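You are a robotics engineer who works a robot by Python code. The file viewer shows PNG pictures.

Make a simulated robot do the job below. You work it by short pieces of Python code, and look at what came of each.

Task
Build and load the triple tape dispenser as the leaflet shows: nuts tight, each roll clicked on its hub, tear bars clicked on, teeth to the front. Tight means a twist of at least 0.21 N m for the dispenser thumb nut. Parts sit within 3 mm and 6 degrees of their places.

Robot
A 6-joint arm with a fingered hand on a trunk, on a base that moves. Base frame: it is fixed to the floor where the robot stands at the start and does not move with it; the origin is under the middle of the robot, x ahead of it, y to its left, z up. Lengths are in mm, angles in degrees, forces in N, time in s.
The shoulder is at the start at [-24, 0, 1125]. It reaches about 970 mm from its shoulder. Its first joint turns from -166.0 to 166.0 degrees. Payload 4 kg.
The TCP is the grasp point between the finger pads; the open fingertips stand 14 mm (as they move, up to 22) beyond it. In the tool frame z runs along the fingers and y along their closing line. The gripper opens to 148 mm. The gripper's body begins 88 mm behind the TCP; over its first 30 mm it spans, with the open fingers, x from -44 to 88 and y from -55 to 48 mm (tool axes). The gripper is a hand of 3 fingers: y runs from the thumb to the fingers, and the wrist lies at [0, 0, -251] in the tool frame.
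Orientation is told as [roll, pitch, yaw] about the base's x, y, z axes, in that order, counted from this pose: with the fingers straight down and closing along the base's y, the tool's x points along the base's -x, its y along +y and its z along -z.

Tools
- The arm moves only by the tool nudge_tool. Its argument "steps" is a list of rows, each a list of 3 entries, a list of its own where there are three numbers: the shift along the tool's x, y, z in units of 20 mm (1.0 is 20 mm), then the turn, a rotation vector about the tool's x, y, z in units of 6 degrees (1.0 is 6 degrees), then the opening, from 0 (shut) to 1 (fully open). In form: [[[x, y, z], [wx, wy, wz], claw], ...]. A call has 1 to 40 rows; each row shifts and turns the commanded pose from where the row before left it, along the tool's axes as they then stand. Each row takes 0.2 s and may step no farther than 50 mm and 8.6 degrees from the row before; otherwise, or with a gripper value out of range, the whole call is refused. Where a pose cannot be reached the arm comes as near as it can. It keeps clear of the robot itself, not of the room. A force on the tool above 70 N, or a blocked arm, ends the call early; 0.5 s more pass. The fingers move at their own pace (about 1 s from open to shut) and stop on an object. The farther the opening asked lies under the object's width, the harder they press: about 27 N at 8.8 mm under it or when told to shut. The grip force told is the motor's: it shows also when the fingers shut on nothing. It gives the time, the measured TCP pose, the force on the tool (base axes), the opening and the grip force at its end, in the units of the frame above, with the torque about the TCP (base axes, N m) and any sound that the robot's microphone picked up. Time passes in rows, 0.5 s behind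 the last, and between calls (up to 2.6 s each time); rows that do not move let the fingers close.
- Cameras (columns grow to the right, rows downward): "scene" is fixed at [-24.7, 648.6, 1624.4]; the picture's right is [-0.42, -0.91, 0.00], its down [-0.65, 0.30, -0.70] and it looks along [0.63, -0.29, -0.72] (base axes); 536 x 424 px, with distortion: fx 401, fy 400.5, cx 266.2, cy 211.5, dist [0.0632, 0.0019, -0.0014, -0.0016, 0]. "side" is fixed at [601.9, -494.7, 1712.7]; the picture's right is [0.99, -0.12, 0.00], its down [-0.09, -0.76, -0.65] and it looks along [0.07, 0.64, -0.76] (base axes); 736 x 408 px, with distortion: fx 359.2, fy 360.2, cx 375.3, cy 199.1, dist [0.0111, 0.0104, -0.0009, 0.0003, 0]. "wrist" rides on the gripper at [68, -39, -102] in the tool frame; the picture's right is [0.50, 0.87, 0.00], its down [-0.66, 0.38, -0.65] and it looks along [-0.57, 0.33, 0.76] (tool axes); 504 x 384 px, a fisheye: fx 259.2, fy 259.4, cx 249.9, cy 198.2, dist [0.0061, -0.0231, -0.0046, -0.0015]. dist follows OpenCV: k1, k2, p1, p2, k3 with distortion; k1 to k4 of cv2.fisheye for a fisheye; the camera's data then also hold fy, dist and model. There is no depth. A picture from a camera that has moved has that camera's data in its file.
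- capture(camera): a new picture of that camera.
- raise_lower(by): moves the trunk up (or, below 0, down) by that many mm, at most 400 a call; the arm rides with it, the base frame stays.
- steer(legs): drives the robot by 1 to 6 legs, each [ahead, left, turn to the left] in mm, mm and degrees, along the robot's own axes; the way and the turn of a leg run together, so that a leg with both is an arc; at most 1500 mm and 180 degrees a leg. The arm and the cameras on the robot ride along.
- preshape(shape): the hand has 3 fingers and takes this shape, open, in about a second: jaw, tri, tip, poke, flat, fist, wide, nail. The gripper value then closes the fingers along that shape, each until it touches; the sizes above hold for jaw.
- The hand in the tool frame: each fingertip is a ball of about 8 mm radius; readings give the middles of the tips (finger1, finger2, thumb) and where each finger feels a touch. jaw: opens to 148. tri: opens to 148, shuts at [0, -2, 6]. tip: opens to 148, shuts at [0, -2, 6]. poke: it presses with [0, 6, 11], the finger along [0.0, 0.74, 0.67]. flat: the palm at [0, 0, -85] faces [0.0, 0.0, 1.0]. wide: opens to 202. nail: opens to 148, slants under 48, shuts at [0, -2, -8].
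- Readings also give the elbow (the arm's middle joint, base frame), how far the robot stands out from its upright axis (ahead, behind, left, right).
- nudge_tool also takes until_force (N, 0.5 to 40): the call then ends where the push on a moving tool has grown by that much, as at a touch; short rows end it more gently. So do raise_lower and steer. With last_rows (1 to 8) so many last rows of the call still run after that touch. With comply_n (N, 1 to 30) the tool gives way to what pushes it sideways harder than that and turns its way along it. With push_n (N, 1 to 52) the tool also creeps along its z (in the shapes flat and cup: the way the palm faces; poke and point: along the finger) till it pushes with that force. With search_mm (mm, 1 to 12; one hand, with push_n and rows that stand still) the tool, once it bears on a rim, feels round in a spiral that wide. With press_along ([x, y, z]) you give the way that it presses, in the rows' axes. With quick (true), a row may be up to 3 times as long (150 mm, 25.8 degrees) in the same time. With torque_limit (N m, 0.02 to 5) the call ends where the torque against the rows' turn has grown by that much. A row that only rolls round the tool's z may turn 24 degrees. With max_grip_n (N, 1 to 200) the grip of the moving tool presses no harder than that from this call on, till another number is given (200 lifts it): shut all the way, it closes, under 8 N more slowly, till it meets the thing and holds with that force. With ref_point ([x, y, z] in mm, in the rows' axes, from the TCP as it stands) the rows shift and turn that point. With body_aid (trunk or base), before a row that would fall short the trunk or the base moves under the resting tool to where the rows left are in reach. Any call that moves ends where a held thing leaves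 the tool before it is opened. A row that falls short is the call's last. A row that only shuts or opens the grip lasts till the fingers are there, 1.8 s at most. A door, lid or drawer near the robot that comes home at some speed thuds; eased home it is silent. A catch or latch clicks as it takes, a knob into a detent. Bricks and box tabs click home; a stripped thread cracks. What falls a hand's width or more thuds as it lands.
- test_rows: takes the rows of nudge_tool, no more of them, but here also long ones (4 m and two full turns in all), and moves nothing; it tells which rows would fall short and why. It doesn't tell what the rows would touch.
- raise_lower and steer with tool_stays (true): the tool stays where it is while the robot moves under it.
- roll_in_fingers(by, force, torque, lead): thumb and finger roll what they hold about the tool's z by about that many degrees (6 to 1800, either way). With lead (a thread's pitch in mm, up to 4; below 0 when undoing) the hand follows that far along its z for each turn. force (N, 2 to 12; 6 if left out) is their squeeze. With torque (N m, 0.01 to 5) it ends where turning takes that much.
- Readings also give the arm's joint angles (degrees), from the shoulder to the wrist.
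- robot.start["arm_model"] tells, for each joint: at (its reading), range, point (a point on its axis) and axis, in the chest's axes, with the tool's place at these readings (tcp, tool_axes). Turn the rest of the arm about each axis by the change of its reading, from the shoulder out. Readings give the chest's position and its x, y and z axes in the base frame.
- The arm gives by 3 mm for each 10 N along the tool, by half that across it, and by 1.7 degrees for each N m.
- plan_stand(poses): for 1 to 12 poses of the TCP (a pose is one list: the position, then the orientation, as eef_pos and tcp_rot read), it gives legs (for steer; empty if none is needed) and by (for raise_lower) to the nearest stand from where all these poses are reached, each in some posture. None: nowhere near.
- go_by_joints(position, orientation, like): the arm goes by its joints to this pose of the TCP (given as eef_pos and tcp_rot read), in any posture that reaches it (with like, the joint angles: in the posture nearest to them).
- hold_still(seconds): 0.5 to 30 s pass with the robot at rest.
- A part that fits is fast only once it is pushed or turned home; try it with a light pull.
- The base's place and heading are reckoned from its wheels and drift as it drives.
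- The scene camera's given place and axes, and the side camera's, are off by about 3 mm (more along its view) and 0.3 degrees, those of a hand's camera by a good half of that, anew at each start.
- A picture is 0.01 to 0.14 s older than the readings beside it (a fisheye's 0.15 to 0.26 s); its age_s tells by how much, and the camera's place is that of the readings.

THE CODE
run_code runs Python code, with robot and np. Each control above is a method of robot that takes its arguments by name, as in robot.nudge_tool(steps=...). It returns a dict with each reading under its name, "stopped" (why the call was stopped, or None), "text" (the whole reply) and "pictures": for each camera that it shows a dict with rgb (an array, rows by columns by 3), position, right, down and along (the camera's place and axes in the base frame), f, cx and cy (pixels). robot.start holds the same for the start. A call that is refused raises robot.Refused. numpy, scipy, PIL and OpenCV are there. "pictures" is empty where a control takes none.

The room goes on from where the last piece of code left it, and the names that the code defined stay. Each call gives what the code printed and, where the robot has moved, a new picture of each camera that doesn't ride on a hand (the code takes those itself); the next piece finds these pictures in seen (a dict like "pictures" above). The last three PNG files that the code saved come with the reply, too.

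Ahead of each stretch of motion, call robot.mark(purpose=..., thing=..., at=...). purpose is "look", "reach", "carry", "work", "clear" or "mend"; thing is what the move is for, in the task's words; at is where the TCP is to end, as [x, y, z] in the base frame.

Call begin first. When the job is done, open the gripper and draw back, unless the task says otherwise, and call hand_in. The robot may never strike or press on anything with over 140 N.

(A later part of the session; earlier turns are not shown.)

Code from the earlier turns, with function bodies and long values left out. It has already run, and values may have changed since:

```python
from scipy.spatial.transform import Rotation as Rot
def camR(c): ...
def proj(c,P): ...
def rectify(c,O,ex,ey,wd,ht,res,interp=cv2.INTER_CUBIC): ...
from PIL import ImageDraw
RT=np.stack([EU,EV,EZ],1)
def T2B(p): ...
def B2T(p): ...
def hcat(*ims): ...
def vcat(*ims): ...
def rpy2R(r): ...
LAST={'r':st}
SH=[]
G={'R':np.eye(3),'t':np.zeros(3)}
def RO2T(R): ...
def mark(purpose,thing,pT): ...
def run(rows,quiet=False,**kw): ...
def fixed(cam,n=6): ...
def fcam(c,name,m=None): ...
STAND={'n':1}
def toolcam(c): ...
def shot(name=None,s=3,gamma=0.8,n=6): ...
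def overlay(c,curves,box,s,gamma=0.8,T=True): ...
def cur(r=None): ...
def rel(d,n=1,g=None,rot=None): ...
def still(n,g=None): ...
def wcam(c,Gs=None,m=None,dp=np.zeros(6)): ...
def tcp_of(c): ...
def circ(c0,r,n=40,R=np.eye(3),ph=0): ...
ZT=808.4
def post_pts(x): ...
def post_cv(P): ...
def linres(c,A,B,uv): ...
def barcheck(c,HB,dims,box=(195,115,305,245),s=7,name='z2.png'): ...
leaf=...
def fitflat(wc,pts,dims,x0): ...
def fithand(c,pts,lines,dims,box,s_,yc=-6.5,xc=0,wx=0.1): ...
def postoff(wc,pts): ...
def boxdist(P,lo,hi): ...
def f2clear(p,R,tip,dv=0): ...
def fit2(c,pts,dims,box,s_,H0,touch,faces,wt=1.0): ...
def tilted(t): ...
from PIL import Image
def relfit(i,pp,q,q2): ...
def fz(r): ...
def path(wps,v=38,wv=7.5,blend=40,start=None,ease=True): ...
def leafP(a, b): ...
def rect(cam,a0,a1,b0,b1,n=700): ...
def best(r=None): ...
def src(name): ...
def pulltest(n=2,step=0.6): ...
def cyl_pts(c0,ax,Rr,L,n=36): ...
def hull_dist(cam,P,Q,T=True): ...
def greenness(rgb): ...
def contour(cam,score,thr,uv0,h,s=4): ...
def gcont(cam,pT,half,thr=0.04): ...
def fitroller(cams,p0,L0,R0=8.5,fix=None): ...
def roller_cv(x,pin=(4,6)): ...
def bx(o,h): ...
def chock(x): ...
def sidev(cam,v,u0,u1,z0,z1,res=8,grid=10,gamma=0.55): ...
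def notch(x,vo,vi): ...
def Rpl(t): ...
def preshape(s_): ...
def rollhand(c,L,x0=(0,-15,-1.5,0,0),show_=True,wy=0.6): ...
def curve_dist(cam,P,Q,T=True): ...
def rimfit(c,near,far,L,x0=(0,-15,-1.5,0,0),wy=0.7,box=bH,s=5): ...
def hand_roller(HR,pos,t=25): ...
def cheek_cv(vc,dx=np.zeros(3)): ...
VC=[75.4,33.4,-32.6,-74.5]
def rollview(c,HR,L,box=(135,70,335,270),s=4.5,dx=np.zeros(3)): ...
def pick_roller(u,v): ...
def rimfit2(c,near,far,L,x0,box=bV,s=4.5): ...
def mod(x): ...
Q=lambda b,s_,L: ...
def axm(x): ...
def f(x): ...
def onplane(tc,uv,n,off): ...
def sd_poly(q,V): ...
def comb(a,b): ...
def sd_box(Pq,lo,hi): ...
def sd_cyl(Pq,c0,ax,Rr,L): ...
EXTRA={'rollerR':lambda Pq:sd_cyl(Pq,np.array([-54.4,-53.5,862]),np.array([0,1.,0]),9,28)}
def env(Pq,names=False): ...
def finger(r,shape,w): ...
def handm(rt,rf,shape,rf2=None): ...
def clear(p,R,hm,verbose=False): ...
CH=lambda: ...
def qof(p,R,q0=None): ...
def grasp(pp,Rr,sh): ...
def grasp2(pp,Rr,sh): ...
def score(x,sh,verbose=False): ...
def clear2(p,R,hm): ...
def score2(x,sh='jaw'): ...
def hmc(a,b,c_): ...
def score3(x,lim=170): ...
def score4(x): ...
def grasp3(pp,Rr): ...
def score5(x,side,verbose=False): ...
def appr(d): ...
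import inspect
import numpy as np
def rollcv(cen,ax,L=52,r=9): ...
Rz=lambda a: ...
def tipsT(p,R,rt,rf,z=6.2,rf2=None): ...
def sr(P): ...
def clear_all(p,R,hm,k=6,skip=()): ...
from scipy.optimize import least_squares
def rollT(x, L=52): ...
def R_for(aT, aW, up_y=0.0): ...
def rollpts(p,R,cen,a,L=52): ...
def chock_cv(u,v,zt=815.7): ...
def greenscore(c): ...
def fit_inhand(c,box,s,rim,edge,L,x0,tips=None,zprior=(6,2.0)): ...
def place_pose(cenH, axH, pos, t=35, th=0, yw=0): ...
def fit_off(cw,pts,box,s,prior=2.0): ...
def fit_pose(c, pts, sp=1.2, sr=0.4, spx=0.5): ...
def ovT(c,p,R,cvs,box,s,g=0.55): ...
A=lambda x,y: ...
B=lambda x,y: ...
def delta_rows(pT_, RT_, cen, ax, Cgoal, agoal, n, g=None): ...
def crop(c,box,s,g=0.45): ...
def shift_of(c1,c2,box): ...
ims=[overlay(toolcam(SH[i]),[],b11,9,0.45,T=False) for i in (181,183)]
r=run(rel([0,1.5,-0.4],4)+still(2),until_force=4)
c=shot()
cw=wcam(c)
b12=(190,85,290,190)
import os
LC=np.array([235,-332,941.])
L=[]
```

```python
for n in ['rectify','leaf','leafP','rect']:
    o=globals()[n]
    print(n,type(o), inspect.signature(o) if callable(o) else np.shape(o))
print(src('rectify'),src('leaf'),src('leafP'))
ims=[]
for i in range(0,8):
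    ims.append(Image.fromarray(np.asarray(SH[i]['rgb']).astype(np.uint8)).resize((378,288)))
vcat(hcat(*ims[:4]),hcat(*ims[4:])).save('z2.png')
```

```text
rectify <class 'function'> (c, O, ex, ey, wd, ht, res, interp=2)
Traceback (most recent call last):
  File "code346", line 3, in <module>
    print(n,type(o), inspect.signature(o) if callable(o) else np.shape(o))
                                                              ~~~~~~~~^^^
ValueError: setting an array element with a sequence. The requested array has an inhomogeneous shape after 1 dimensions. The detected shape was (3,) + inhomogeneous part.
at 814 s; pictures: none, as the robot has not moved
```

```python
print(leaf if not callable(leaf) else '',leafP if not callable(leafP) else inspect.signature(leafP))
print(src('rectify'))
ims=[]
for i in range(0,8):
    ims.append(Image.fromarray(np.asarray(SH[i]['rgb']).astype(np.uint8)).resize((378,288)))
vcat(hcat(*ims[:4]),hcat(*ims[4:])).save('z2.png')
```

```text
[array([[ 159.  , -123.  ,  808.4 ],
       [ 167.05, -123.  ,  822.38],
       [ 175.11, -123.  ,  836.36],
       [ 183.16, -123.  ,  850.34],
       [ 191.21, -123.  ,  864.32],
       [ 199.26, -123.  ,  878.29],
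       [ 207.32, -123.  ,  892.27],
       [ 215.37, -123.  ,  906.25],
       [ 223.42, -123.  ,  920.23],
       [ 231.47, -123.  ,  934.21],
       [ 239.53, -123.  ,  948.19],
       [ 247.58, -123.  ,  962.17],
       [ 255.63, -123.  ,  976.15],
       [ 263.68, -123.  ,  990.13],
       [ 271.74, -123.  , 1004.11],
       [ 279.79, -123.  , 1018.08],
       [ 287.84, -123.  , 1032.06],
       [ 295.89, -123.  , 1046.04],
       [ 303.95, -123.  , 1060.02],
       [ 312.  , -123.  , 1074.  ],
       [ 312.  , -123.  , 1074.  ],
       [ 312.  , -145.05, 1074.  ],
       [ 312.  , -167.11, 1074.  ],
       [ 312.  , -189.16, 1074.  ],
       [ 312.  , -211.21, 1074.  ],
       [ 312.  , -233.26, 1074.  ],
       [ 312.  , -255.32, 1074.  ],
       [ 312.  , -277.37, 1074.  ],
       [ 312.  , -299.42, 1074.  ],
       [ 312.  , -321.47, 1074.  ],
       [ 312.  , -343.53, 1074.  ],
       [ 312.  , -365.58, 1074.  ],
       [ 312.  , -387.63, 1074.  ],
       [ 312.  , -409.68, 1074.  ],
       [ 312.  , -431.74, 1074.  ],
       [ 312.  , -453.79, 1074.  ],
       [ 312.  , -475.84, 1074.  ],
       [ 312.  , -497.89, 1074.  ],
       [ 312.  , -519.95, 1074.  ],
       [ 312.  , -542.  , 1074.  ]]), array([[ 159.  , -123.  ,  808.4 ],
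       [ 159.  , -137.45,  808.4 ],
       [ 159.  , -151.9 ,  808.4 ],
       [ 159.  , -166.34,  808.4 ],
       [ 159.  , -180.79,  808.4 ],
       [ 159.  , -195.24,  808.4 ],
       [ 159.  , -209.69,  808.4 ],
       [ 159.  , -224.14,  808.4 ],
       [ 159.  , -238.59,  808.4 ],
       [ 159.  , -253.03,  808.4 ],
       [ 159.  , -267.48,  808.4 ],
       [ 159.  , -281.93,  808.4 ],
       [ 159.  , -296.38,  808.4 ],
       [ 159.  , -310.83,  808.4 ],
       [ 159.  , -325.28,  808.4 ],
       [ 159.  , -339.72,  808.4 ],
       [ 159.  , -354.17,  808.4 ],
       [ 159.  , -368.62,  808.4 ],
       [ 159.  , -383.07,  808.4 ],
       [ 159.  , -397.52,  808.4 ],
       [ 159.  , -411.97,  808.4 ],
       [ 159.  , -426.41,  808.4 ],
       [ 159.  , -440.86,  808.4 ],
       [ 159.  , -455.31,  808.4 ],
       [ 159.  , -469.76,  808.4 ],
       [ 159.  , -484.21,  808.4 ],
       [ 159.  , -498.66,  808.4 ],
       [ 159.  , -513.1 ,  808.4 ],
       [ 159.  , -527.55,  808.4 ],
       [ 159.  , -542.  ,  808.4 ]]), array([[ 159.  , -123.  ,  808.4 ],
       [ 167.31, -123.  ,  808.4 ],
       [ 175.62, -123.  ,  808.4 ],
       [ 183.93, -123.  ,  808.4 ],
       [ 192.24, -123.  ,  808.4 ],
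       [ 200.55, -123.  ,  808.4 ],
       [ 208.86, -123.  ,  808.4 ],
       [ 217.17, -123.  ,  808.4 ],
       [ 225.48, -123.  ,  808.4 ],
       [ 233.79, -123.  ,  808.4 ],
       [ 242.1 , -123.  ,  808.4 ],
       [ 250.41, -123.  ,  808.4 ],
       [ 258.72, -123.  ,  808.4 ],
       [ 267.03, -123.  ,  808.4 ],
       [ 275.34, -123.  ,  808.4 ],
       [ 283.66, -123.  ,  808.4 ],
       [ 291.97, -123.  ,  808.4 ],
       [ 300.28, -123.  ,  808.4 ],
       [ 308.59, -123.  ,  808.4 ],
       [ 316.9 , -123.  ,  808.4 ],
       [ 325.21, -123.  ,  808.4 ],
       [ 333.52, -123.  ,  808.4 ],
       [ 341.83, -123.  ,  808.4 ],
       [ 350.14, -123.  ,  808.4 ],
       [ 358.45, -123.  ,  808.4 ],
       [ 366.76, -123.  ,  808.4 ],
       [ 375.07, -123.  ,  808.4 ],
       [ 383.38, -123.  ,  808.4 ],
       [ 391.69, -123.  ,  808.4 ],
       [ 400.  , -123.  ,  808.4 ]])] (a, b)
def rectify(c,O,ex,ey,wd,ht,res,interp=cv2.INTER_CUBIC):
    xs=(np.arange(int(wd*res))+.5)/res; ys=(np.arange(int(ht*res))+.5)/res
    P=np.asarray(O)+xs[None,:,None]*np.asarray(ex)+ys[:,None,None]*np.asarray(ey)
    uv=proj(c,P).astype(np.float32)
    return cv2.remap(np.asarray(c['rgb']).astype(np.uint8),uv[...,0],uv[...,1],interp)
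at 814 s; pictures: z2.png
```

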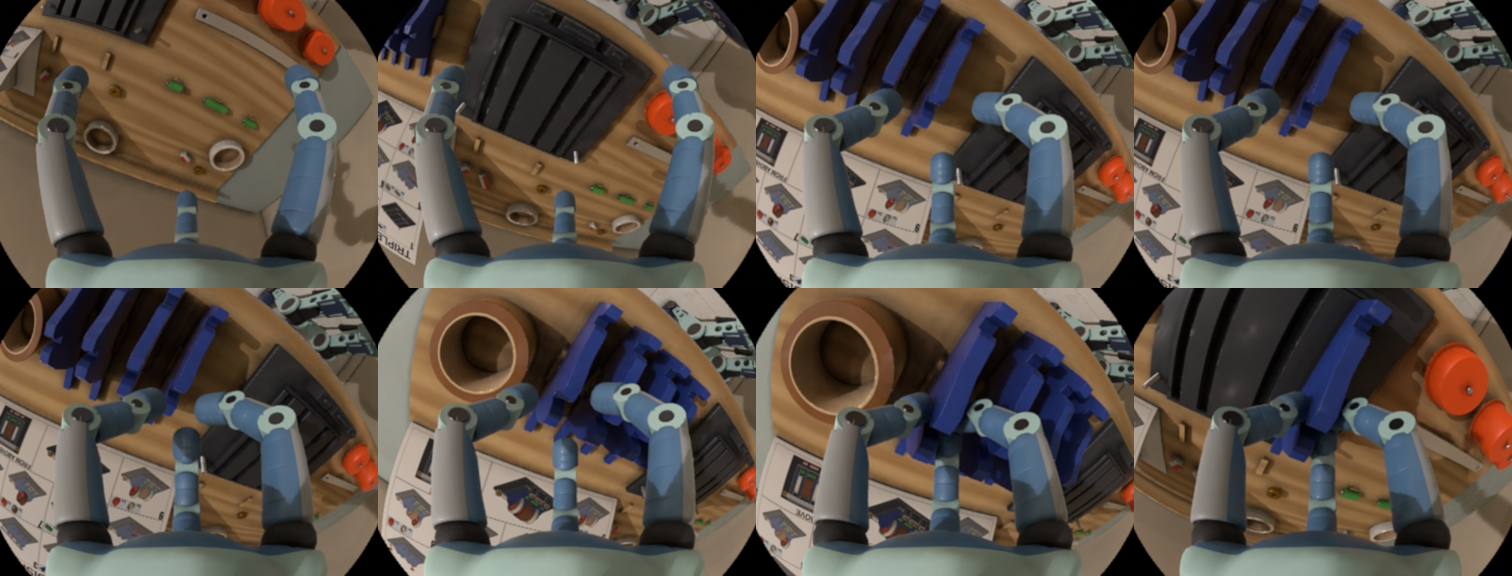

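```python
O_=np.array([312,-123,1074.]);ex_=np.array([0,-1.,0]);ey_=np.array([159-312,0,808.4-1074.]);ey_/=np.linalg.norm(ey_)
def leafview(k,x0,y0,wd,ht,res):
    return Image.fromarray(rectify(k,T2B(O_+x0*ex_+y0*ey_),RT@ex_,RT@ey_,wd,ht,res))
sd=fcam(fixed('side',12),'side')
a_=leafview(sd,0,0,420,307,2.4)
b_=leafview(wcam(SH[6]),0,130,420,177,2.4);c_=leafview(wcam(SH[2]),0,130,420,177,2.4)
vcat(a_,b_,c_).save('z2.png')
```

```text
at 814 s; pictures: z2.png
```

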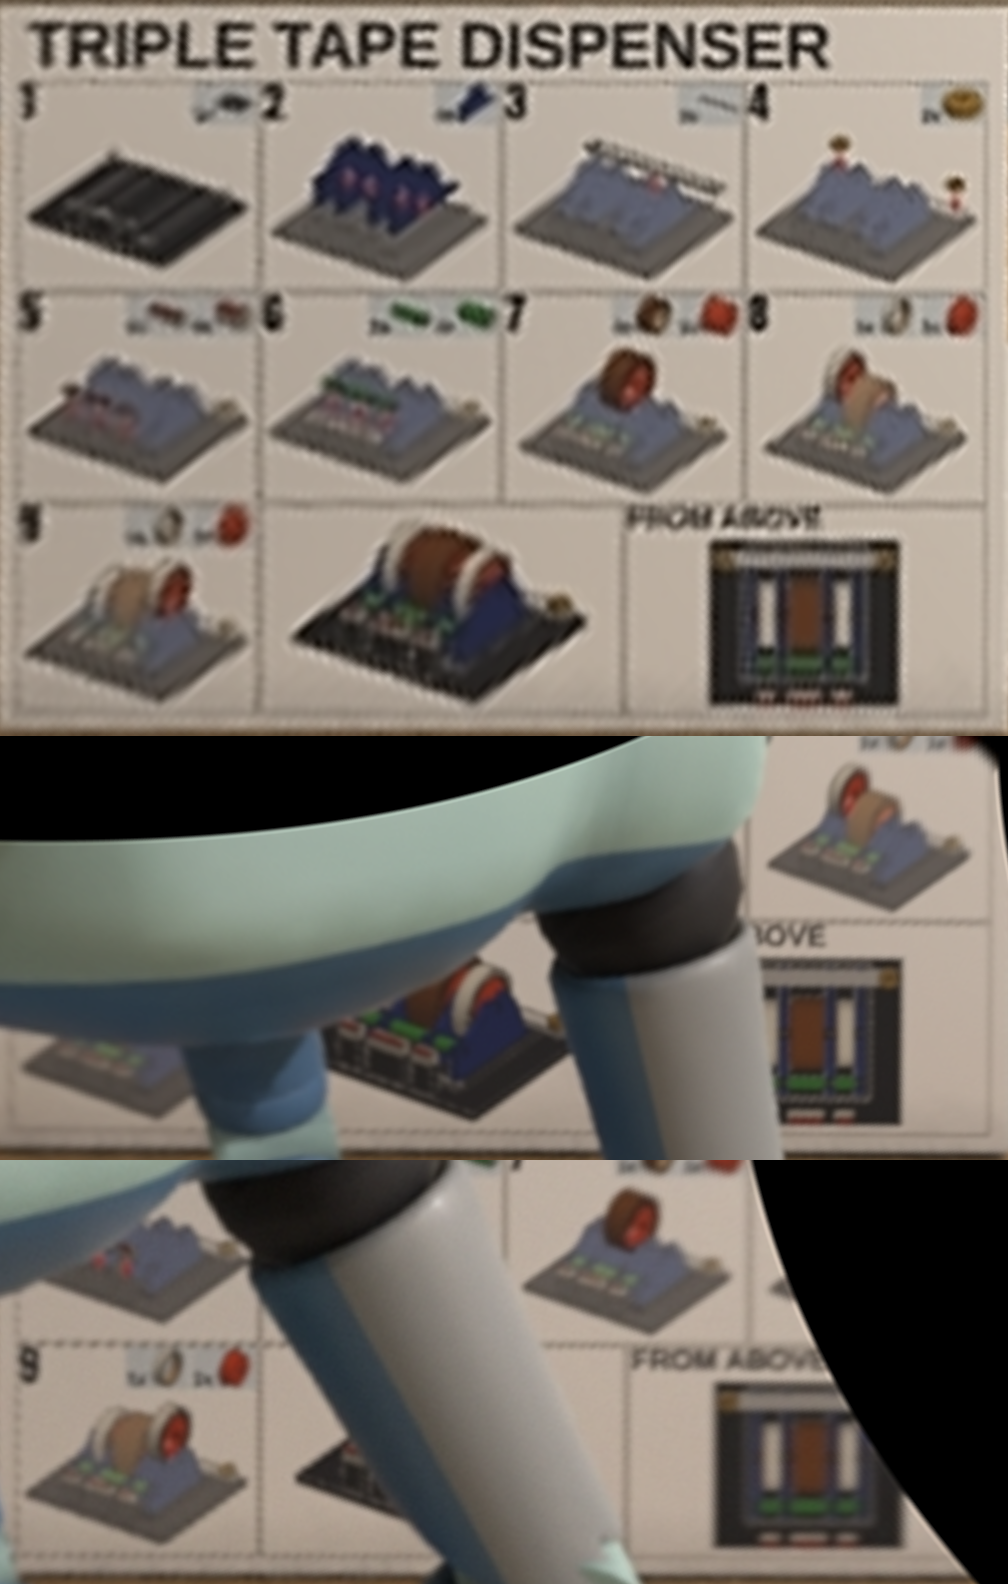

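```python
am=robot.start['arm_model']
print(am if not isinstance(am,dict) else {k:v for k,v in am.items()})
for shp in ('jaw','nail'):
  for r_ in (30,55,63,72,80):
    h=handm(r_,r_,shp);P=h[0][:17];print(shp,r_,[(round(-p[1]),round(p[2])) for p in P[[0,4,8,9,12,16]]])
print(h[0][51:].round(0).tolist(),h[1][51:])
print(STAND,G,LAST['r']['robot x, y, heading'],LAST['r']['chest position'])
print(src('steer_to'),src('localize'))
```

```text
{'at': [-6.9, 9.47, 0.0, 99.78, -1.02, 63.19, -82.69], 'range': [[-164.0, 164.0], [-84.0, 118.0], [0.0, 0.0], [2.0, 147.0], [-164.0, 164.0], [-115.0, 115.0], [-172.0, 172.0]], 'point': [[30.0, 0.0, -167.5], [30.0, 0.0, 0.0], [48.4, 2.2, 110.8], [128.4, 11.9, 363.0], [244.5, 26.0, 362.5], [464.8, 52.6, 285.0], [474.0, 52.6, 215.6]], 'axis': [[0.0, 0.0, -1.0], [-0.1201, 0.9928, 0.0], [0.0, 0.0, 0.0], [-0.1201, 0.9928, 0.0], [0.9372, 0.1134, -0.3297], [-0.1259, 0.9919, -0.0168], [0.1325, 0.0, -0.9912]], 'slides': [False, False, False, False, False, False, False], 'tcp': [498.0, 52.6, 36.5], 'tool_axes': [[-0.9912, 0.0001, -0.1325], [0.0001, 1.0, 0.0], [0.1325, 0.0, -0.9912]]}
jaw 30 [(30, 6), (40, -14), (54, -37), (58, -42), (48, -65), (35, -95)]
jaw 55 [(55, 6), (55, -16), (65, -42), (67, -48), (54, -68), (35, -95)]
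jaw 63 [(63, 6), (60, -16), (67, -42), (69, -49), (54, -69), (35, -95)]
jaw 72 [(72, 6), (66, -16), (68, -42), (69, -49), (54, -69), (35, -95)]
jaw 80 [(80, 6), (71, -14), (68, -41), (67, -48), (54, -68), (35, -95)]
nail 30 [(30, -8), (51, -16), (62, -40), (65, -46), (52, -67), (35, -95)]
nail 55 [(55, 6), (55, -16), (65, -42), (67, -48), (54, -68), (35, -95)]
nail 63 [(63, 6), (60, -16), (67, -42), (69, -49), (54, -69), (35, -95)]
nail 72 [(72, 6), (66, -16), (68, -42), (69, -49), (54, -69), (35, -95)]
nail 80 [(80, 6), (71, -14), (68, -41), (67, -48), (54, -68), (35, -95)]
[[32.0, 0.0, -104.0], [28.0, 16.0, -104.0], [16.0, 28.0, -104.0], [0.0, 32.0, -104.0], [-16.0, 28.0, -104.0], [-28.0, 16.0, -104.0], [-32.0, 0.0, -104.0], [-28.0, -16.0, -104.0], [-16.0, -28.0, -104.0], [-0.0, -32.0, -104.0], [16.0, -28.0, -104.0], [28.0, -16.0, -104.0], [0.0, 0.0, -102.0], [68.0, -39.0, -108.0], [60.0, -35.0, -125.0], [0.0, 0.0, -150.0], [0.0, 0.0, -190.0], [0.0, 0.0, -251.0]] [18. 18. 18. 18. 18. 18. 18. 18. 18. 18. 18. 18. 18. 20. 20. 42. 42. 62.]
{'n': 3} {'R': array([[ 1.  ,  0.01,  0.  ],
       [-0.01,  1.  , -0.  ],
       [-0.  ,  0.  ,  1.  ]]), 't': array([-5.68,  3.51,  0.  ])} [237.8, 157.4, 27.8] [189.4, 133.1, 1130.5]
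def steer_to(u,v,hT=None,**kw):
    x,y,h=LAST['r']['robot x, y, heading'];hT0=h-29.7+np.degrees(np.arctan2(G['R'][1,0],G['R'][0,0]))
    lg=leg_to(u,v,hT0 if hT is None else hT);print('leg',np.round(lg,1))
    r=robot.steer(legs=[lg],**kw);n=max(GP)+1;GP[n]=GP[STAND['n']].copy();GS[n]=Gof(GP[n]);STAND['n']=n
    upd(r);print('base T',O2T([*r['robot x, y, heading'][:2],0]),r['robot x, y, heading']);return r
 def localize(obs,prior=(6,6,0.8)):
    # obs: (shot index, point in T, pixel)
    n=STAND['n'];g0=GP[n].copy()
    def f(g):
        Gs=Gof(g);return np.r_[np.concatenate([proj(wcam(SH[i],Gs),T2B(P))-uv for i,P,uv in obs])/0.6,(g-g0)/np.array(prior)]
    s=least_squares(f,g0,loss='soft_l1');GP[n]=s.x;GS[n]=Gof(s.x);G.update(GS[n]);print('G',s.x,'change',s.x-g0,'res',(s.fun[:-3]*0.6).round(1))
at 814 s; pictures: none, as the robot has not moved
```

```python
def cands(P,maxd=330,ymax=300):
    L=[]
    for i,c_ in enumerate(SH):
        try:
            k=wcam(c_);uv=proj(k,T2B(P));d=np.linalg.norm(T2B(P)-k['position'])
            X=(T2B(P)-k['position'])@camR(k).T
            if 30<uv[0]<474 and 20<uv[1]<ymax and X[2]>0 and d<maxd:
                cp=B2T(k['position']);el=np.degrees(np.arcsin((cp[2]-P[2])/d));L.append((round(d),i,uv.round().astype(int).tolist(),round(el)))
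        except Exception as e: pass
    return sorted(L)
for P in ([-73.9,200.3,845],[-73.8,320.8,855],[-17,-441,840],[290,438,825],[385,110,825]):
    print(P,cands(np.array(P,float),400 if P[0]>0 else 330)[:25])
```

```text
[-73.9, 200.3, 845] [(214, 11, [445, 134], 42), (216, 9, [444, 132], 43), (216, 10, [445, 134], 42), (217, 8, [442, 132], 43), (220, 19, [427, 65], 52), (227, 7, [438, 127], 44), (240, 71, [115, 269], 31), (241, 72, [115, 267], 31), (243, 70, [116, 262], 32), (244, 69, [118, 261], 32), (246, 14, [466, 161], 35), (250, 130, [134, 257], 31), (257, 13, [456, 152], 38), (257, 68, [136, 251], 36), (266, 181, [159, 239], 26), (266, 183, [160, 240], 26), (266, 185, [164, 230], 26), (268, 182, [160, 238], 26), (270, 180, [158, 233], 28), (270, 184, [164, 229], 26), (293, 79, [129, 292], 24), (294, 78, [129, 290], 24), (297, 129, [128, 282], 26), (298, 77, [132, 281], 26), (300, 73, [126, 188], 44)]
[-73.8, 320.8, 855] [(146, 21, [370, 289], 24), (146, 22, [372, 294], 23), (154, 20, [362, 266], 30), (156, 23, [362, 260], 31), (212, 19, [331, 175], 50)]
[-17, -441, 840] [(164, 6, [110, 96], 57), (200, 5, [138, 80], 63), (214, 12, [86, 57], 55), (289, 2, [32, 43], 44), (289, 3, [32, 43], 44), (289, 4, [32, 43], 44)]
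[290, 438, 825] [(184, 173, [382, 224], 36), (184, 177, [382, 225], 36), (185, 174, [382, 225], 36), (185, 175, [382, 225], 36), (186, 172, [381, 229], 35), (190, 176, [377, 214], 34), (193, 171, [375, 214], 39), (193, 178, [377, 209], 39), (193, 179, [376, 209], 39), (208, 41, [390, 28], 61)]
[385, 110, 825] [(236, 28, [258, 294], 28), (239, 27, [341, 275], 29), (266, 80, [455, 243], 27), (336, 131, [340, 290], 26), (347, 54, [474, 255], 20), (359, 41, [212, 278], 30), (375, 50, [415, 245], 18), (376, 48, [413, 240], 19), (377, 49, [413, 242], 19), (379, 47, [412, 238], 20), (381, 158, [267, 276], 11), (382, 159, [267, 276], 11), (385, 45, [409, 229], 22), (385, 46, [409, 229], 22), (386, 157, [281, 266], 15)]
at 814 s; pictures: none, as the robot has not moved
```

```python
def pview(k,P,half=60,res=4.5,gamma=0.75,curves=()):
    # straightened view towards point P (T frame), z up
    cp=B2T(k['position']);P=np.array(P,float);d=(P-cp)/np.linalg.norm(P-cp)
    ex=np.cross(d,[0,0,1.]);ex/=np.linalg.norm(ex);ey=np.cross(d,ex)
    a=rectify(k,T2B(P-half*ex-half*ey),RT@ex,RT@ey,2*half,2*half,res)
    im=Image.fromarray(((a/255.)**gamma*255).astype(np.uint8));dr=ImageDraw.Draw(im);D=np.linalg.norm(P-cp)
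    for cv_ in curves:
        Q=np.asarray(cv_,float)-cp;Q=Q*(D/(Q@d))[:,None]
        dr.line([tuple(x) for x in np.c_[(Q@ex+half)*res,(Q@ey+half)*res]],fill=(255,255,0),width=1)
    return im
def hc(u,v,z,r): return circ(np.array([u,v,z],float),r,60)
vcat(hcat(*[pview(wcam(SH[i]),[-73.8,320.8,850]) for i in (21,20,19)]),hcat(*[pview(wcam(SH[i]),[-73.9,200.3,840]) for i in (9,71,183)]),hcat(pview(wcam(SH[6]),[-17,-441,845],75,3.6),pview(wcam(SH[173]),[290,438,825]),pview(wcam(SH[41]),[290,438,825]))).save('z2.png')
```

```text
at 814 s; pictures: z2.png
```

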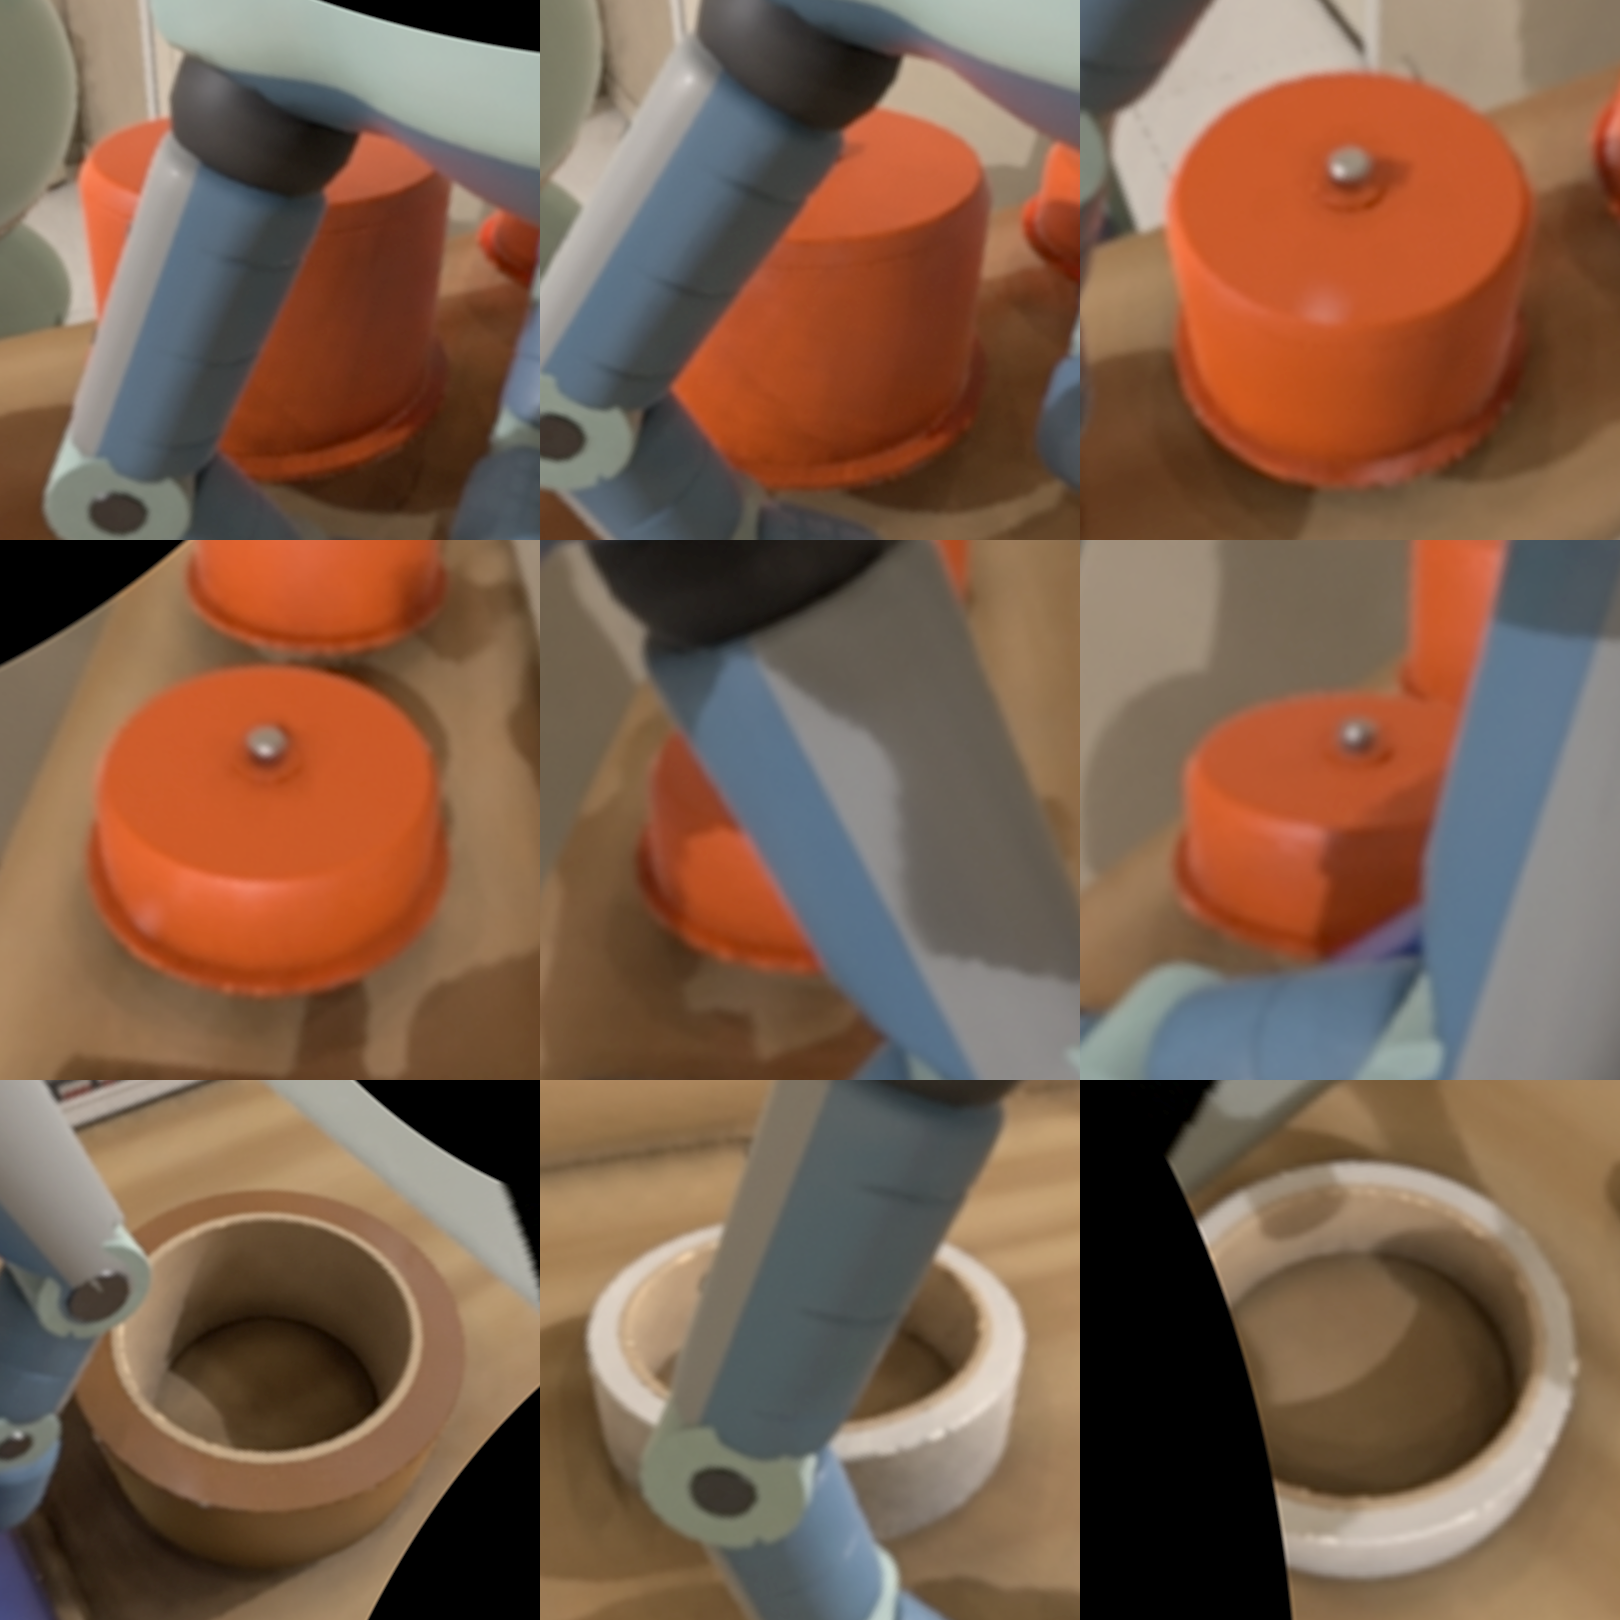

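```python
def hub_cv(u,v,ztop,zf=826):
    return [hc(u,v,ztop,36),hc(u,v,ztop-6,37.6),hc(u,v,zf+2.5,37.6),hc(u,v,zf+2.5,41),hc(u,v,zf,41),hc(u,v,ztop+7,4.2),hc(u,v,ztop,6.5)]
def roll_cv(u,v,z0,w,R): return [hc(u,v,z0+w,R),hc(u,v,z0+w,38),hc(u,v,z0,R),hc(u,v,z0,38)]
vcat(hcat(*[pview(wcam(SH[i]),[-73.8,320.8,850],curves=hub_cv(-73.8,320.8,876)) for i in (21,20,19)]),hcat(*[pview(wcam(SH[i]),[-73.9,200.3,840],curves=hub_cv(-73.9,200.3,852)) for i in (9,71,183)]),hcat(pview(wcam(SH[6]),[-17,-441,845],75,3.6,curves=roll_cv(-17,-441,ZT,48,55)),pview(wcam(SH[173]),[290,438,825],curves=roll_cv(290,438,ZT,24,47.5)),pview(wcam(SH[41]),[290,438,825],curves=roll_cv(290,438,ZT,24,47.5)))).save('z2.png')
```

```text
at 814 s; pictures: z2.png
```

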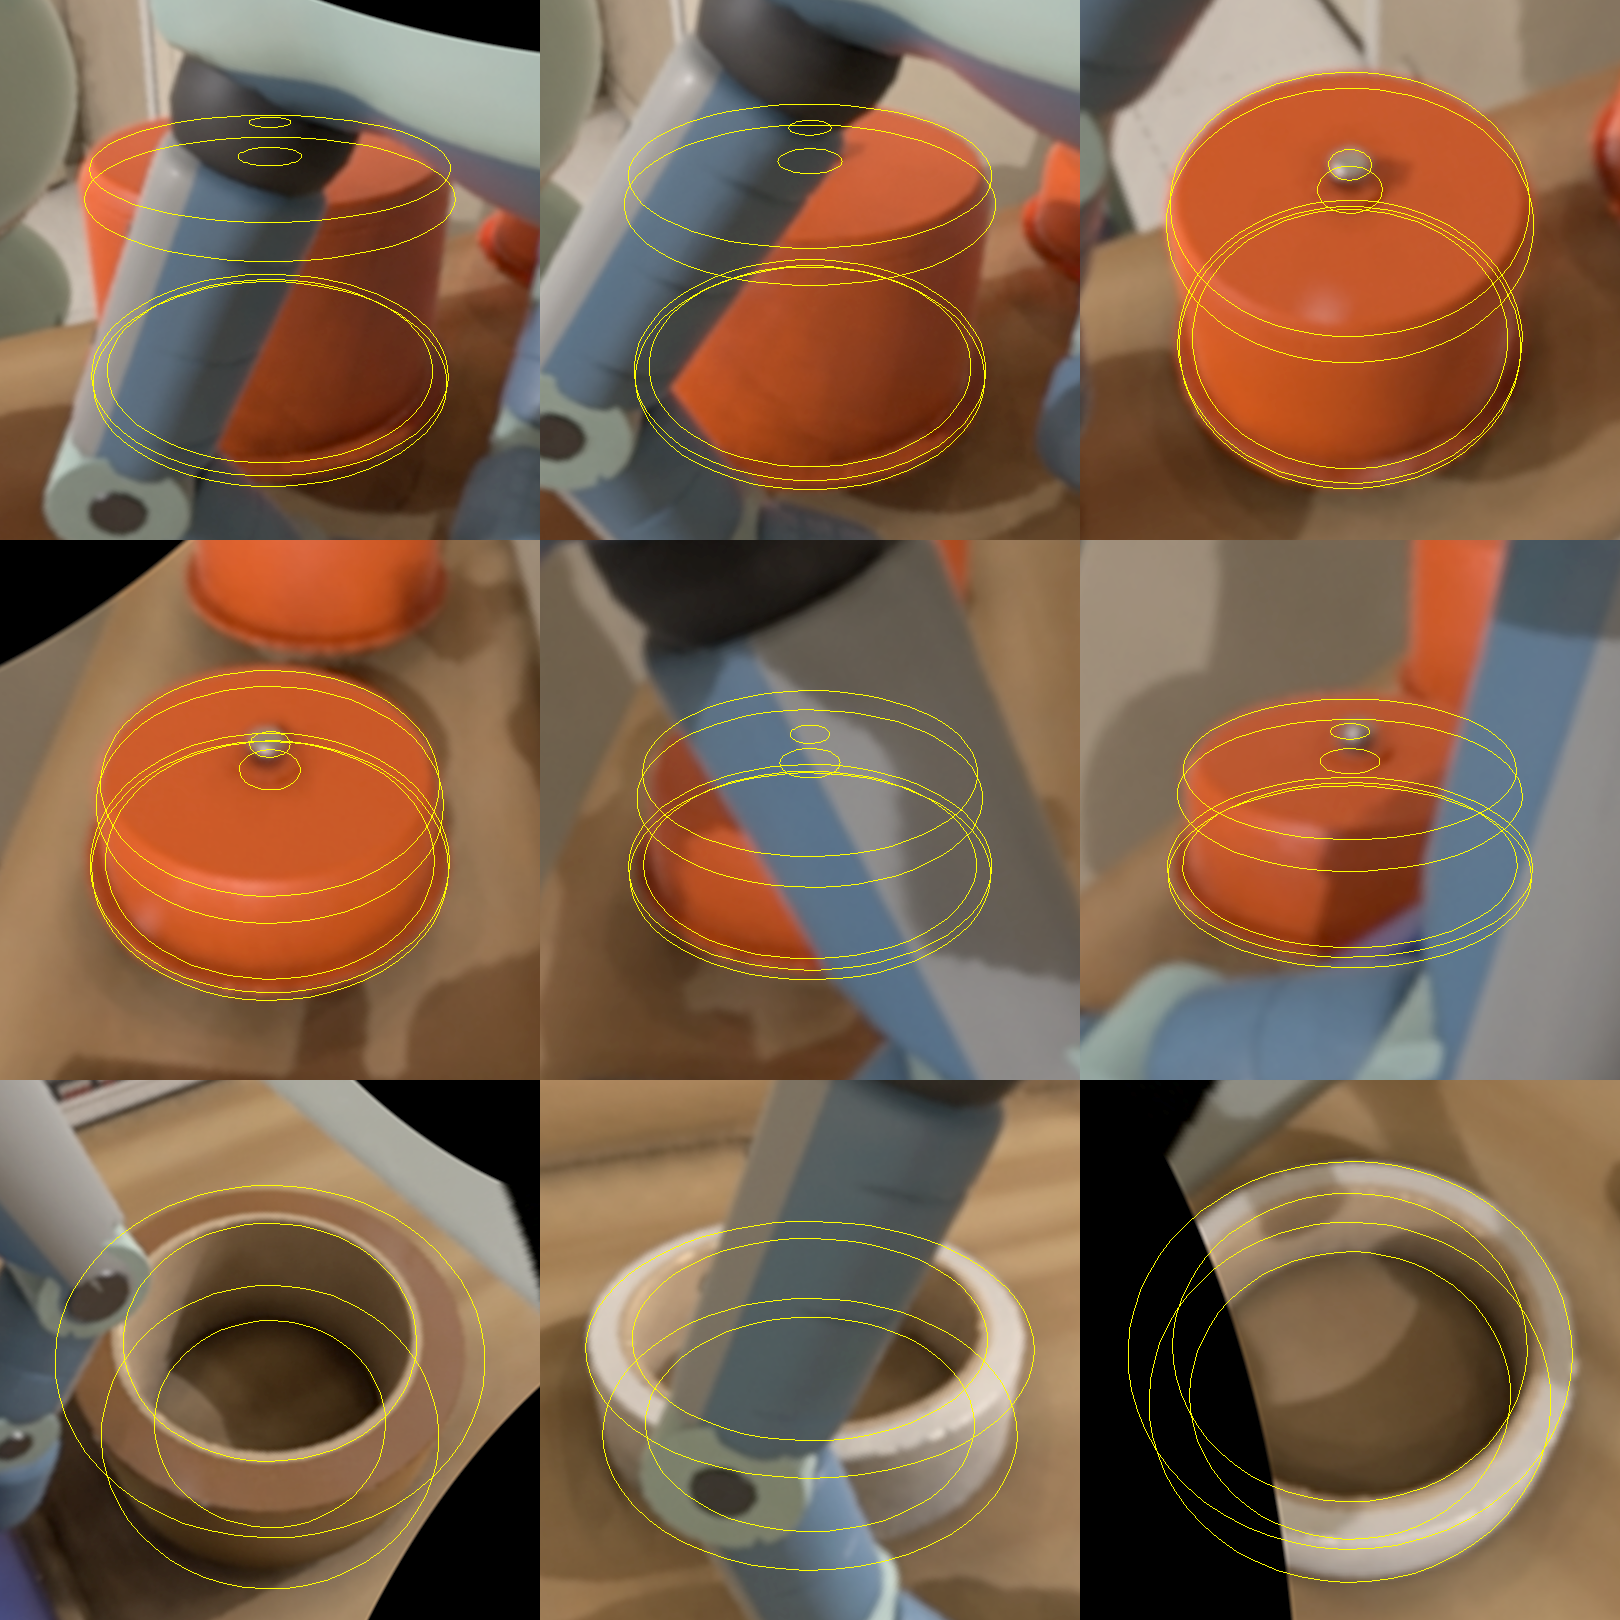

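```python
from scipy.ndimage import map_coordinates,gaussian_filter
def snap_edges(k,P,h=3.0,wts=(1,1,1)):
    # P: closed/open 3D curve (T); returns for each point the strongest edge along the image normal
    uv=proj(k,T2B(P));t=np.gradient(uv,axis=0);t/=np.linalg.norm(t,axis=1)[:,None]+1e-9;n=np.c_[-t[:,1],t[:,0]]
    img=np.asarray(k['rgb']).astype(float);s=np.arange(-h-1,h+1.01,0.25)
    Q=uv[:,None,:]+s[None,:,None]*n[:,None,:]
    g=0
    for ch in range(3):
        v_=sum(map_coordinates(img[...,ch],[Q[...,1]+d*t[:,None,1],Q[...,0]+d*t[:,None,0]],order=3,mode='nearest') for d in(-1,0,1))/3
        g=g+(np.gradient(v_,axis=1)*4*wts[ch])**2
    g=np.sqrt(g)[:,4:-4];s=s[4:-4];j=g.argmax(1);ok=(j>0)&(j<len(s)-1)
    return uv+s[j][:,None]*n,n,g.max(1),ok
def circ_pts(c0,r,R=np.eye(3),a0=0,a1=360,n=60):
    th=np.radians(np.linspace(a0,a1,n));return np.asarray(c0,float)+r*(np.outer(np.cos(th),R[:,0])+np.outer(np.sin(th),R[:,1]))
def edgefit(model,x0,prior,iters=(4,2.5,1.5),gmin=6,verbose=True):
    # model(x)-> list of (cam,curve)
    x=np.array(x0,float);x0=x.copy()
    for h in iters:
        obs=[]
        for k,P in model(x):
            e,n,g,ok=snap_edges(k,P,h);obs.append((e,n,ok&(g>gmin)))
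        def f(x):
            rr=[((proj(k,T2B(P))-e)*n).sum(1)[ok] for (k,P),(e,n,ok) in zip(model(x),obs)]
            return np.r_[np.concatenate(rr)/0.4,(x-x0)/np.array(prior)]
        s_=least_squares(f,x,loss='cauchy');x=s_.x
    if verbose: print('fit',x.round(2),'n',[int(o[2].sum()) for o in obs],'med res',np.median(abs(s_.fun[:-len(x)]))*0.4)
    return x
ks=[wcam(SH[i]) for i in (5,6,12)]
def mB(x):
    L=[]
    for k in ks:
        az=np.degrees(np.arctan2(*(B2T(k['position'])-[x[0],x[1],0])[[1,0]]))
        L+=[(k,circ_pts([x[0],x[1],x[2]],x[3])),(k,circ_pts([x[0],x[1],x[2]],x[4])),(k,circ_pts([x[0],x[1],x[5]],x[3],a0=az-55,a1=az+55,n=25)),(k,circ_pts([x[0],x[1],x[5]],x[4],a0=az+130,a1=az+230,n=25))]
    return L
xB=edgefit(mB,[-17.5,-441,857,51,37.8,ZT],[5,5,5,5,2,3])
hcat(*[pview(k,[-17,-441,845],75,3.6,curves=[P for kk,P in mB(xB) if kk is k]) for k in ks]).save('z2.png')
def Rplace(third,phi=9,gam=0):
    Rv_=rpy2R([0,0,{'t':180,'a':-60}[third]])
    return Rot.from_euler('y',phi,degrees=True).as_matrix()@Rot.from_euler('x',90-gam,degrees=True).as_matrix()@Rv_
print(Rplace('t').round(2))
for third in 'ta':
  for gam in (0,10):
    R=Rplace(third,9,gam)
    for dv in (0,150,300,400,500):
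        q,e=qof(np.array([18,-20+dv,912.]),R,np.array([45-dv*0.13,45,80,90,100,0 if third=='t' else -110.]));print(third,gam,'base v',146-dv,q.round(0),round(e,2))
```

```text
fit [ -12.32 -443.    852.12   52.93   38.79  803.8 ] n [51, 60, 22, 25, 49, 57, 20, 25, 12, 42, 9, 0] med res 0.29406583521683105
[[ 0.99 -0.16 -0.  ]
 [-0.   -0.    1.  ]
 [-0.16 -0.99 -0.  ]]
t 0 base v 146 [ 43.  69.  74.  51. 115.  29.] 0.0
t 0 base v -4 [ 31.  61.  98.  59. 101.  19.] 0.04
t 0 base v -154 [ 14.  57. 111.  74.  93.  12.] 0.0
t 0 base v -254 [  1.  56. 115.  87.  90.  10.] 0.0
t 0 base v -354 [-12.  57. 113. 100.  88.  11.] 0.0
t 10 base v 146 [ 42.  64.  78.  47. 107.  29.] 0.0
t 10 base v -4 [ 30.  55. 101.  56.  93.  21.] 0.0
t 10 base v -154 [ 14.  51. 114.  72.  84.  16.] 0.0
t 10 base v -254 [  0.  50. 117.  85.  81.  14.] 0.0
t 10 base v -354 [-13.  50. 116.  98.  78.  15.] 0.0
a 0 base v 146 [ 43.  69.  74.  51. 115. -91.] 0.0
a 0 base v -4 [  31.   61.   98.   59.  101. -101.] 0.03
a 0 base v -154 [  14.   57.  111.   74.   93. -108.] 0.0
a 0 base v -254 [   1.   56.  115.   87.   90. -110.] 0.0
a 0 base v -354 [ -12.   57.  114.  100.   88. -109.] 0.0
a 10 base v 146 [ 42.  64.  78.  47. 107. -91.] 0.0
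a 10 base v -4 [ 30.  55. 101.  56.  93. -99.] 0.04
a 10 base v -154 [  14.   51.  114.   72.   84. -104.] 0.0
a 10 base v -254 [   0.   50.  117.   85.   81. -106.] 0.0
a 10 base v -354 [ -13.   50.  116.   98.   78. -105.] 0.0
at 814 s; pictures: z2.png
```

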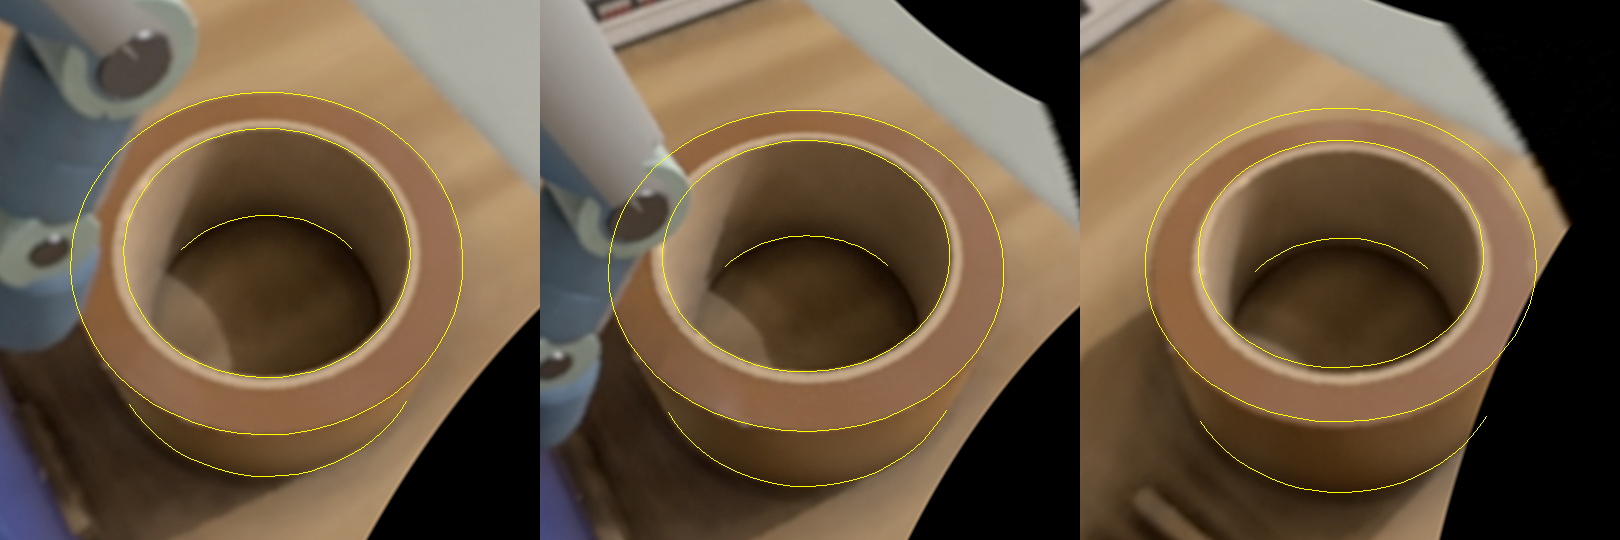

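```python
HU,HZ=14.6,888.5
BAY={'M':0.4,'L':54.4,'R':-53.5}
def rollgrip(Rr,beta,gam,s1,third='t'):
    # returns TCP and tool axes in the roll frame (Z = plain side, Y = towards the third finger), tip radii
    rho=Rr+8;b=np.radians(beta);g=np.radians(gam)
    zt=np.array([0,-np.sin(g),-np.cos(g)]);t=np.array([0,np.cos(g),-np.sin(g)])
    rs=rho*np.cos(b)/0.866;A_=np.array([0,-rho*np.sin(b),s1])+t*rs/2
    r3=rho*(1+np.sin(b))/np.cos(g)-rs/2;s3=s1-rho*(1+np.sin(b))*np.tan(g)
    yt=-t;Rt=np.c_[np.cross(yt,zt),yt,zt]
    if third=='a': Rt=Rt@Rz(-120)
    if third=='b': Rt=Rt@Rz(120)
    return A_-6*zt,Rt,rs,r3,s3
def hm_grip(rs,r3,third='t'):
    return {'t':lambda:handm(r3,rs,'jaw',rs),'a':lambda:handm(rs,r3,'jaw',rs),'b':lambda:handm(rs,rs,'jaw',r3)}[third]()
def Rroll(phi,side=-1):
    R=np.c_[[-1.,0,0] if side>0 else [1.,0,0],[0,0,1.],[0,float(side),0]]
    return Rot.from_euler('y',phi,degrees=True).as_matrix()@R
g_=rollgrip(52,10,0,12,'a');h_=hm_grip(g_[2],g_[3],'a');print((g_[0]+h_[0][[0,17,34]]@g_[1].T).round(1),np.linalg.det(Rroll(0)))
EXTRA['rollerL']=lambda P:sd_cyl(P,np.array([-54.4,54.4,862.]),np.array([0,1.,0]),8.8,28)
for k_ in ('chockF','chockB'): EXTRA.pop(k_,None)
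sdB=lambda P:sd_cyl(P,np.array([HU,-0.3,HZ]),np.array([0,1.,0]),52,49)
def eval_place(Rr,bay,beta,gam,s1,phi,h,third='t',dopen=0,side=-1,k=3):
    p,Rt,rs,r3,s3=rollgrip(Rr,beta,gam,s1,third);RR=Rroll(phi,side)
    C=np.array([HU,BAY[bay],HZ+h]);pw=C+RR@p;Rw=RR@Rt
    hm_=hm_grip(rs+dopen,(rs+dopen) if dopen else r3,third)
    return clear_all(pw,Rw,hm_,k),pw,Rw
print('brown')
for gam in (0,8,14):
  for beta,phi in ((6,5),(10,9),(13,10)):
    a,pw,Rw=eval_place(52,'M',beta,gam,14,phi,2);b=eval_place(52,'M',beta,gam,14,phi,2,dopen=5)[0]
    print(gam,beta,phi,np.round(rollgrip(52,beta,gam,14)[2:],1),a,b[0],qof(pw,Rw,np.array([43,69,74,51,110,29.]))[0][4].round(0))
EXTRA['brown']=sdB
print('white right')
for gam in (0,8,14):
  for beta,phi in ((4,7),(8,8)):
    a,pw,Rw=eval_place(47.5,'R',beta,gam,6,phi,2);b=eval_place(47.5,'R',beta,gam,6,phi,2,dopen=5)[0]
    print(gam,beta,phi,np.round(rollgrip(47.5,beta,gam,6)[2:],1),a,b[0],qof(pw,Rw,np.array([43,69,74,51,110,29.]))[0][4].round(0))
print('white left')
for gam in (8,14,19):
  for beta in (0,6):
    print(gam,beta,np.round(rollgrip(47.5,beta,gam,8)[2:],1),[(h,eval_place(47.5,'L',beta,gam,8,0,h)[0][0]) for h in (5,12,18,24)])
EXTRA.pop('brown')
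```

```text
[[-59.1 -10.4  12.5]
 [  0.   60.   12.5]
 [ 59.1 -10.4  12.5]] 1.0
brown
0 6 5 [68.9 31.8 14. ] [(2.7, 'b9', 'cheek-74'), (3.9, 'b4', 'cheek-32'), (4.1, 'a12', 'cheek-74')] (2.8, 'b9', 'cheek-74') 115.0
0 10 9 [68.2 36.3 14. ] [(-0.2, 'a11', 'cheek-74'), (2.9, 'b9', 'cheek-74'), (3.8, 'b4', 'cheek-32')] (-0.2, 'a11', 'cheek-74') 115.0
0 13 10 [67.5 39.7 14. ] [(-2.6, 'a11', 'cheek-74'), (1.0, 'b9', 'cheek-74'), (1.1, 'a4', 'cheek-32')] (-2.7, 'a11', 'cheek-74') 115.0
8 6 5 [68.9 32.5  4.7] [(6.3, 'b2', 'cheek-32'), (8.7, 'a12', 'cheek-74'), (9.7, 'b9', 'cheek-74')] (6.1, 'b2', 'cheek-32') 108.0
8 10 9 [68.2 37.   4.1] [(4.6, 'a12', 'cheek-74'), (5.6, 'a4', 'cheek-32'), (6.2, 'b2', 'cheek-32')] (4.5, 'a12', 'cheek-74') 108.0
8 13 10 [67.5 40.5  3.7] [(2.5, 'a11', 'cheek-74'), (2.8, 'a4', 'cheek-32'), (4.2, 'b2', 'cheek-32')] (2.5, 'a11', 'cheek-74') 108.0
14 6 5 [68.9 33.8 -2.5] [(7.3, 'b2', 'cheek-32'), (11.5, 'a2', 'cheek-32'), (12.2, 'b0', 'rollerM')] (7.1, 'b2', 'cheek-32') 103.0
14 10 9 [68.2 38.5 -3.6] [(6.5, 'a2', 'cheek-32'), (7.2, 'b2', 'cheek-32'), (8.5, 'a12', 'cheek-74')] (7.0, 'a0', 'clamp') 103.0
14 13 10 [67.5 42.  -4.3] [(3.7, 'a2', 'cheek-32'), (5.2, 'b2', 'cheek-32'), (5.7, 'a12', 'cheek-74')] (3.3, 'a0', 'clamp') 103.0
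white right
0 4 7 [63.9 27.4  6. ] [(5.8, 'b4', 'cheek-74'), (6.5, 'a4', 'cheek-74'), (12.6, 'a9', 'clamp')] (5.8, 'b4', 'cheek-74') 120.0
0 8 8 [63.5 31.5  6. ] [(3.2, 'b4', 'cheek-74'), (3.7, 'a4', 'cheek-74'), (7.7, 'a9', 'clamp')] (3.2, 'b4', 'cheek-74') 120.0
8 4 7 [63.9 28.  -2.3] [(7.8, 'a2', 'cheek-74'), (8.1, 'b2', 'cheek-74'), (17.3, 'b0', 'rollerR')] (8.0, 'b2', 'cheek-74') 113.0
8 8 8 [63.5 32.1 -2.9] [(4.9, 'a2', 'cheek-74'), (5.4, 'b2', 'cheek-74'), (14.6, 'b0', 'rollerR')] (5.4, 'b2', 'cheek-74') 113.0
14 4 7 [63.9 29.2 -8.8] [(8.3, 'a1', 'cheek-74'), (8.7, 'b1', 'cheek-74'), (13.1, 't0', 'brown')] (8.6, 'b1', 'cheek-74') 108.0
14 8 8 [63.5 33.4 -9.8] [(5.5, 'a1', 'cheek-74'), (6.1, 'b1', 'cheek-74'), (12.2, 't0', 'brown')] (6.1, 'b1', 'cheek-74') 108.0
white left
8 0 [64.1 24.   0.2] [(5, (-9.8, 'palm', 'cheek-74')), (12, (-6.8, 'a12', 'brown')), (18, (-4.1, 'a12', 'brown')), (24, (-0.6, 'a12', 'brown'))]
8 6 [63.7 30.  -0.6] [(5, (-12.0, 'palm', 'cheek-74')), (12, (-9.1, 'palm', 'cheek-74')), (18, (-6.8, 'a12', 'brown')), (24, (-4.1, 'a12', 'brown'))]
14 0 [64.1 25.2 -5.8] [(5, (-7.4, 'a12', 'brown')), (12, (-3.6, 'a12', 'brown')), (18, (-0.5, 'a4', 'brown')), (24, (2.0, 'a4', 'brown'))]
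14 6 [63.7 31.3 -7.3] [(5, (-9.8, 'a12', 'brown')), (12, (-6.9, 'a12', 'brown')), (18, (-3.6, 'a12', 'brown')), (24, (-0.6, 'a4', 'brown'))]
19 0 [ 64.1  26.7 -11.1] [(5, (-4.1, 'a12', 'brown')), (12, (-1.9, 'a4', 'brown')), (18, (0.3, 'a4', 'brown')), (24, (2.9, 'a4', 'brown'))]
19 6 [ 63.7  33.  -13.1] [(5, (-7.4, 'a12', 'brown')), (12, (-3.6, 'a4', 'brown')), (18, (-2.0, 'a4', 'brown')), (24, (0.2, 'a4', 'brown'))]
at 814 s; pictures: none, as the robot has not moved
```

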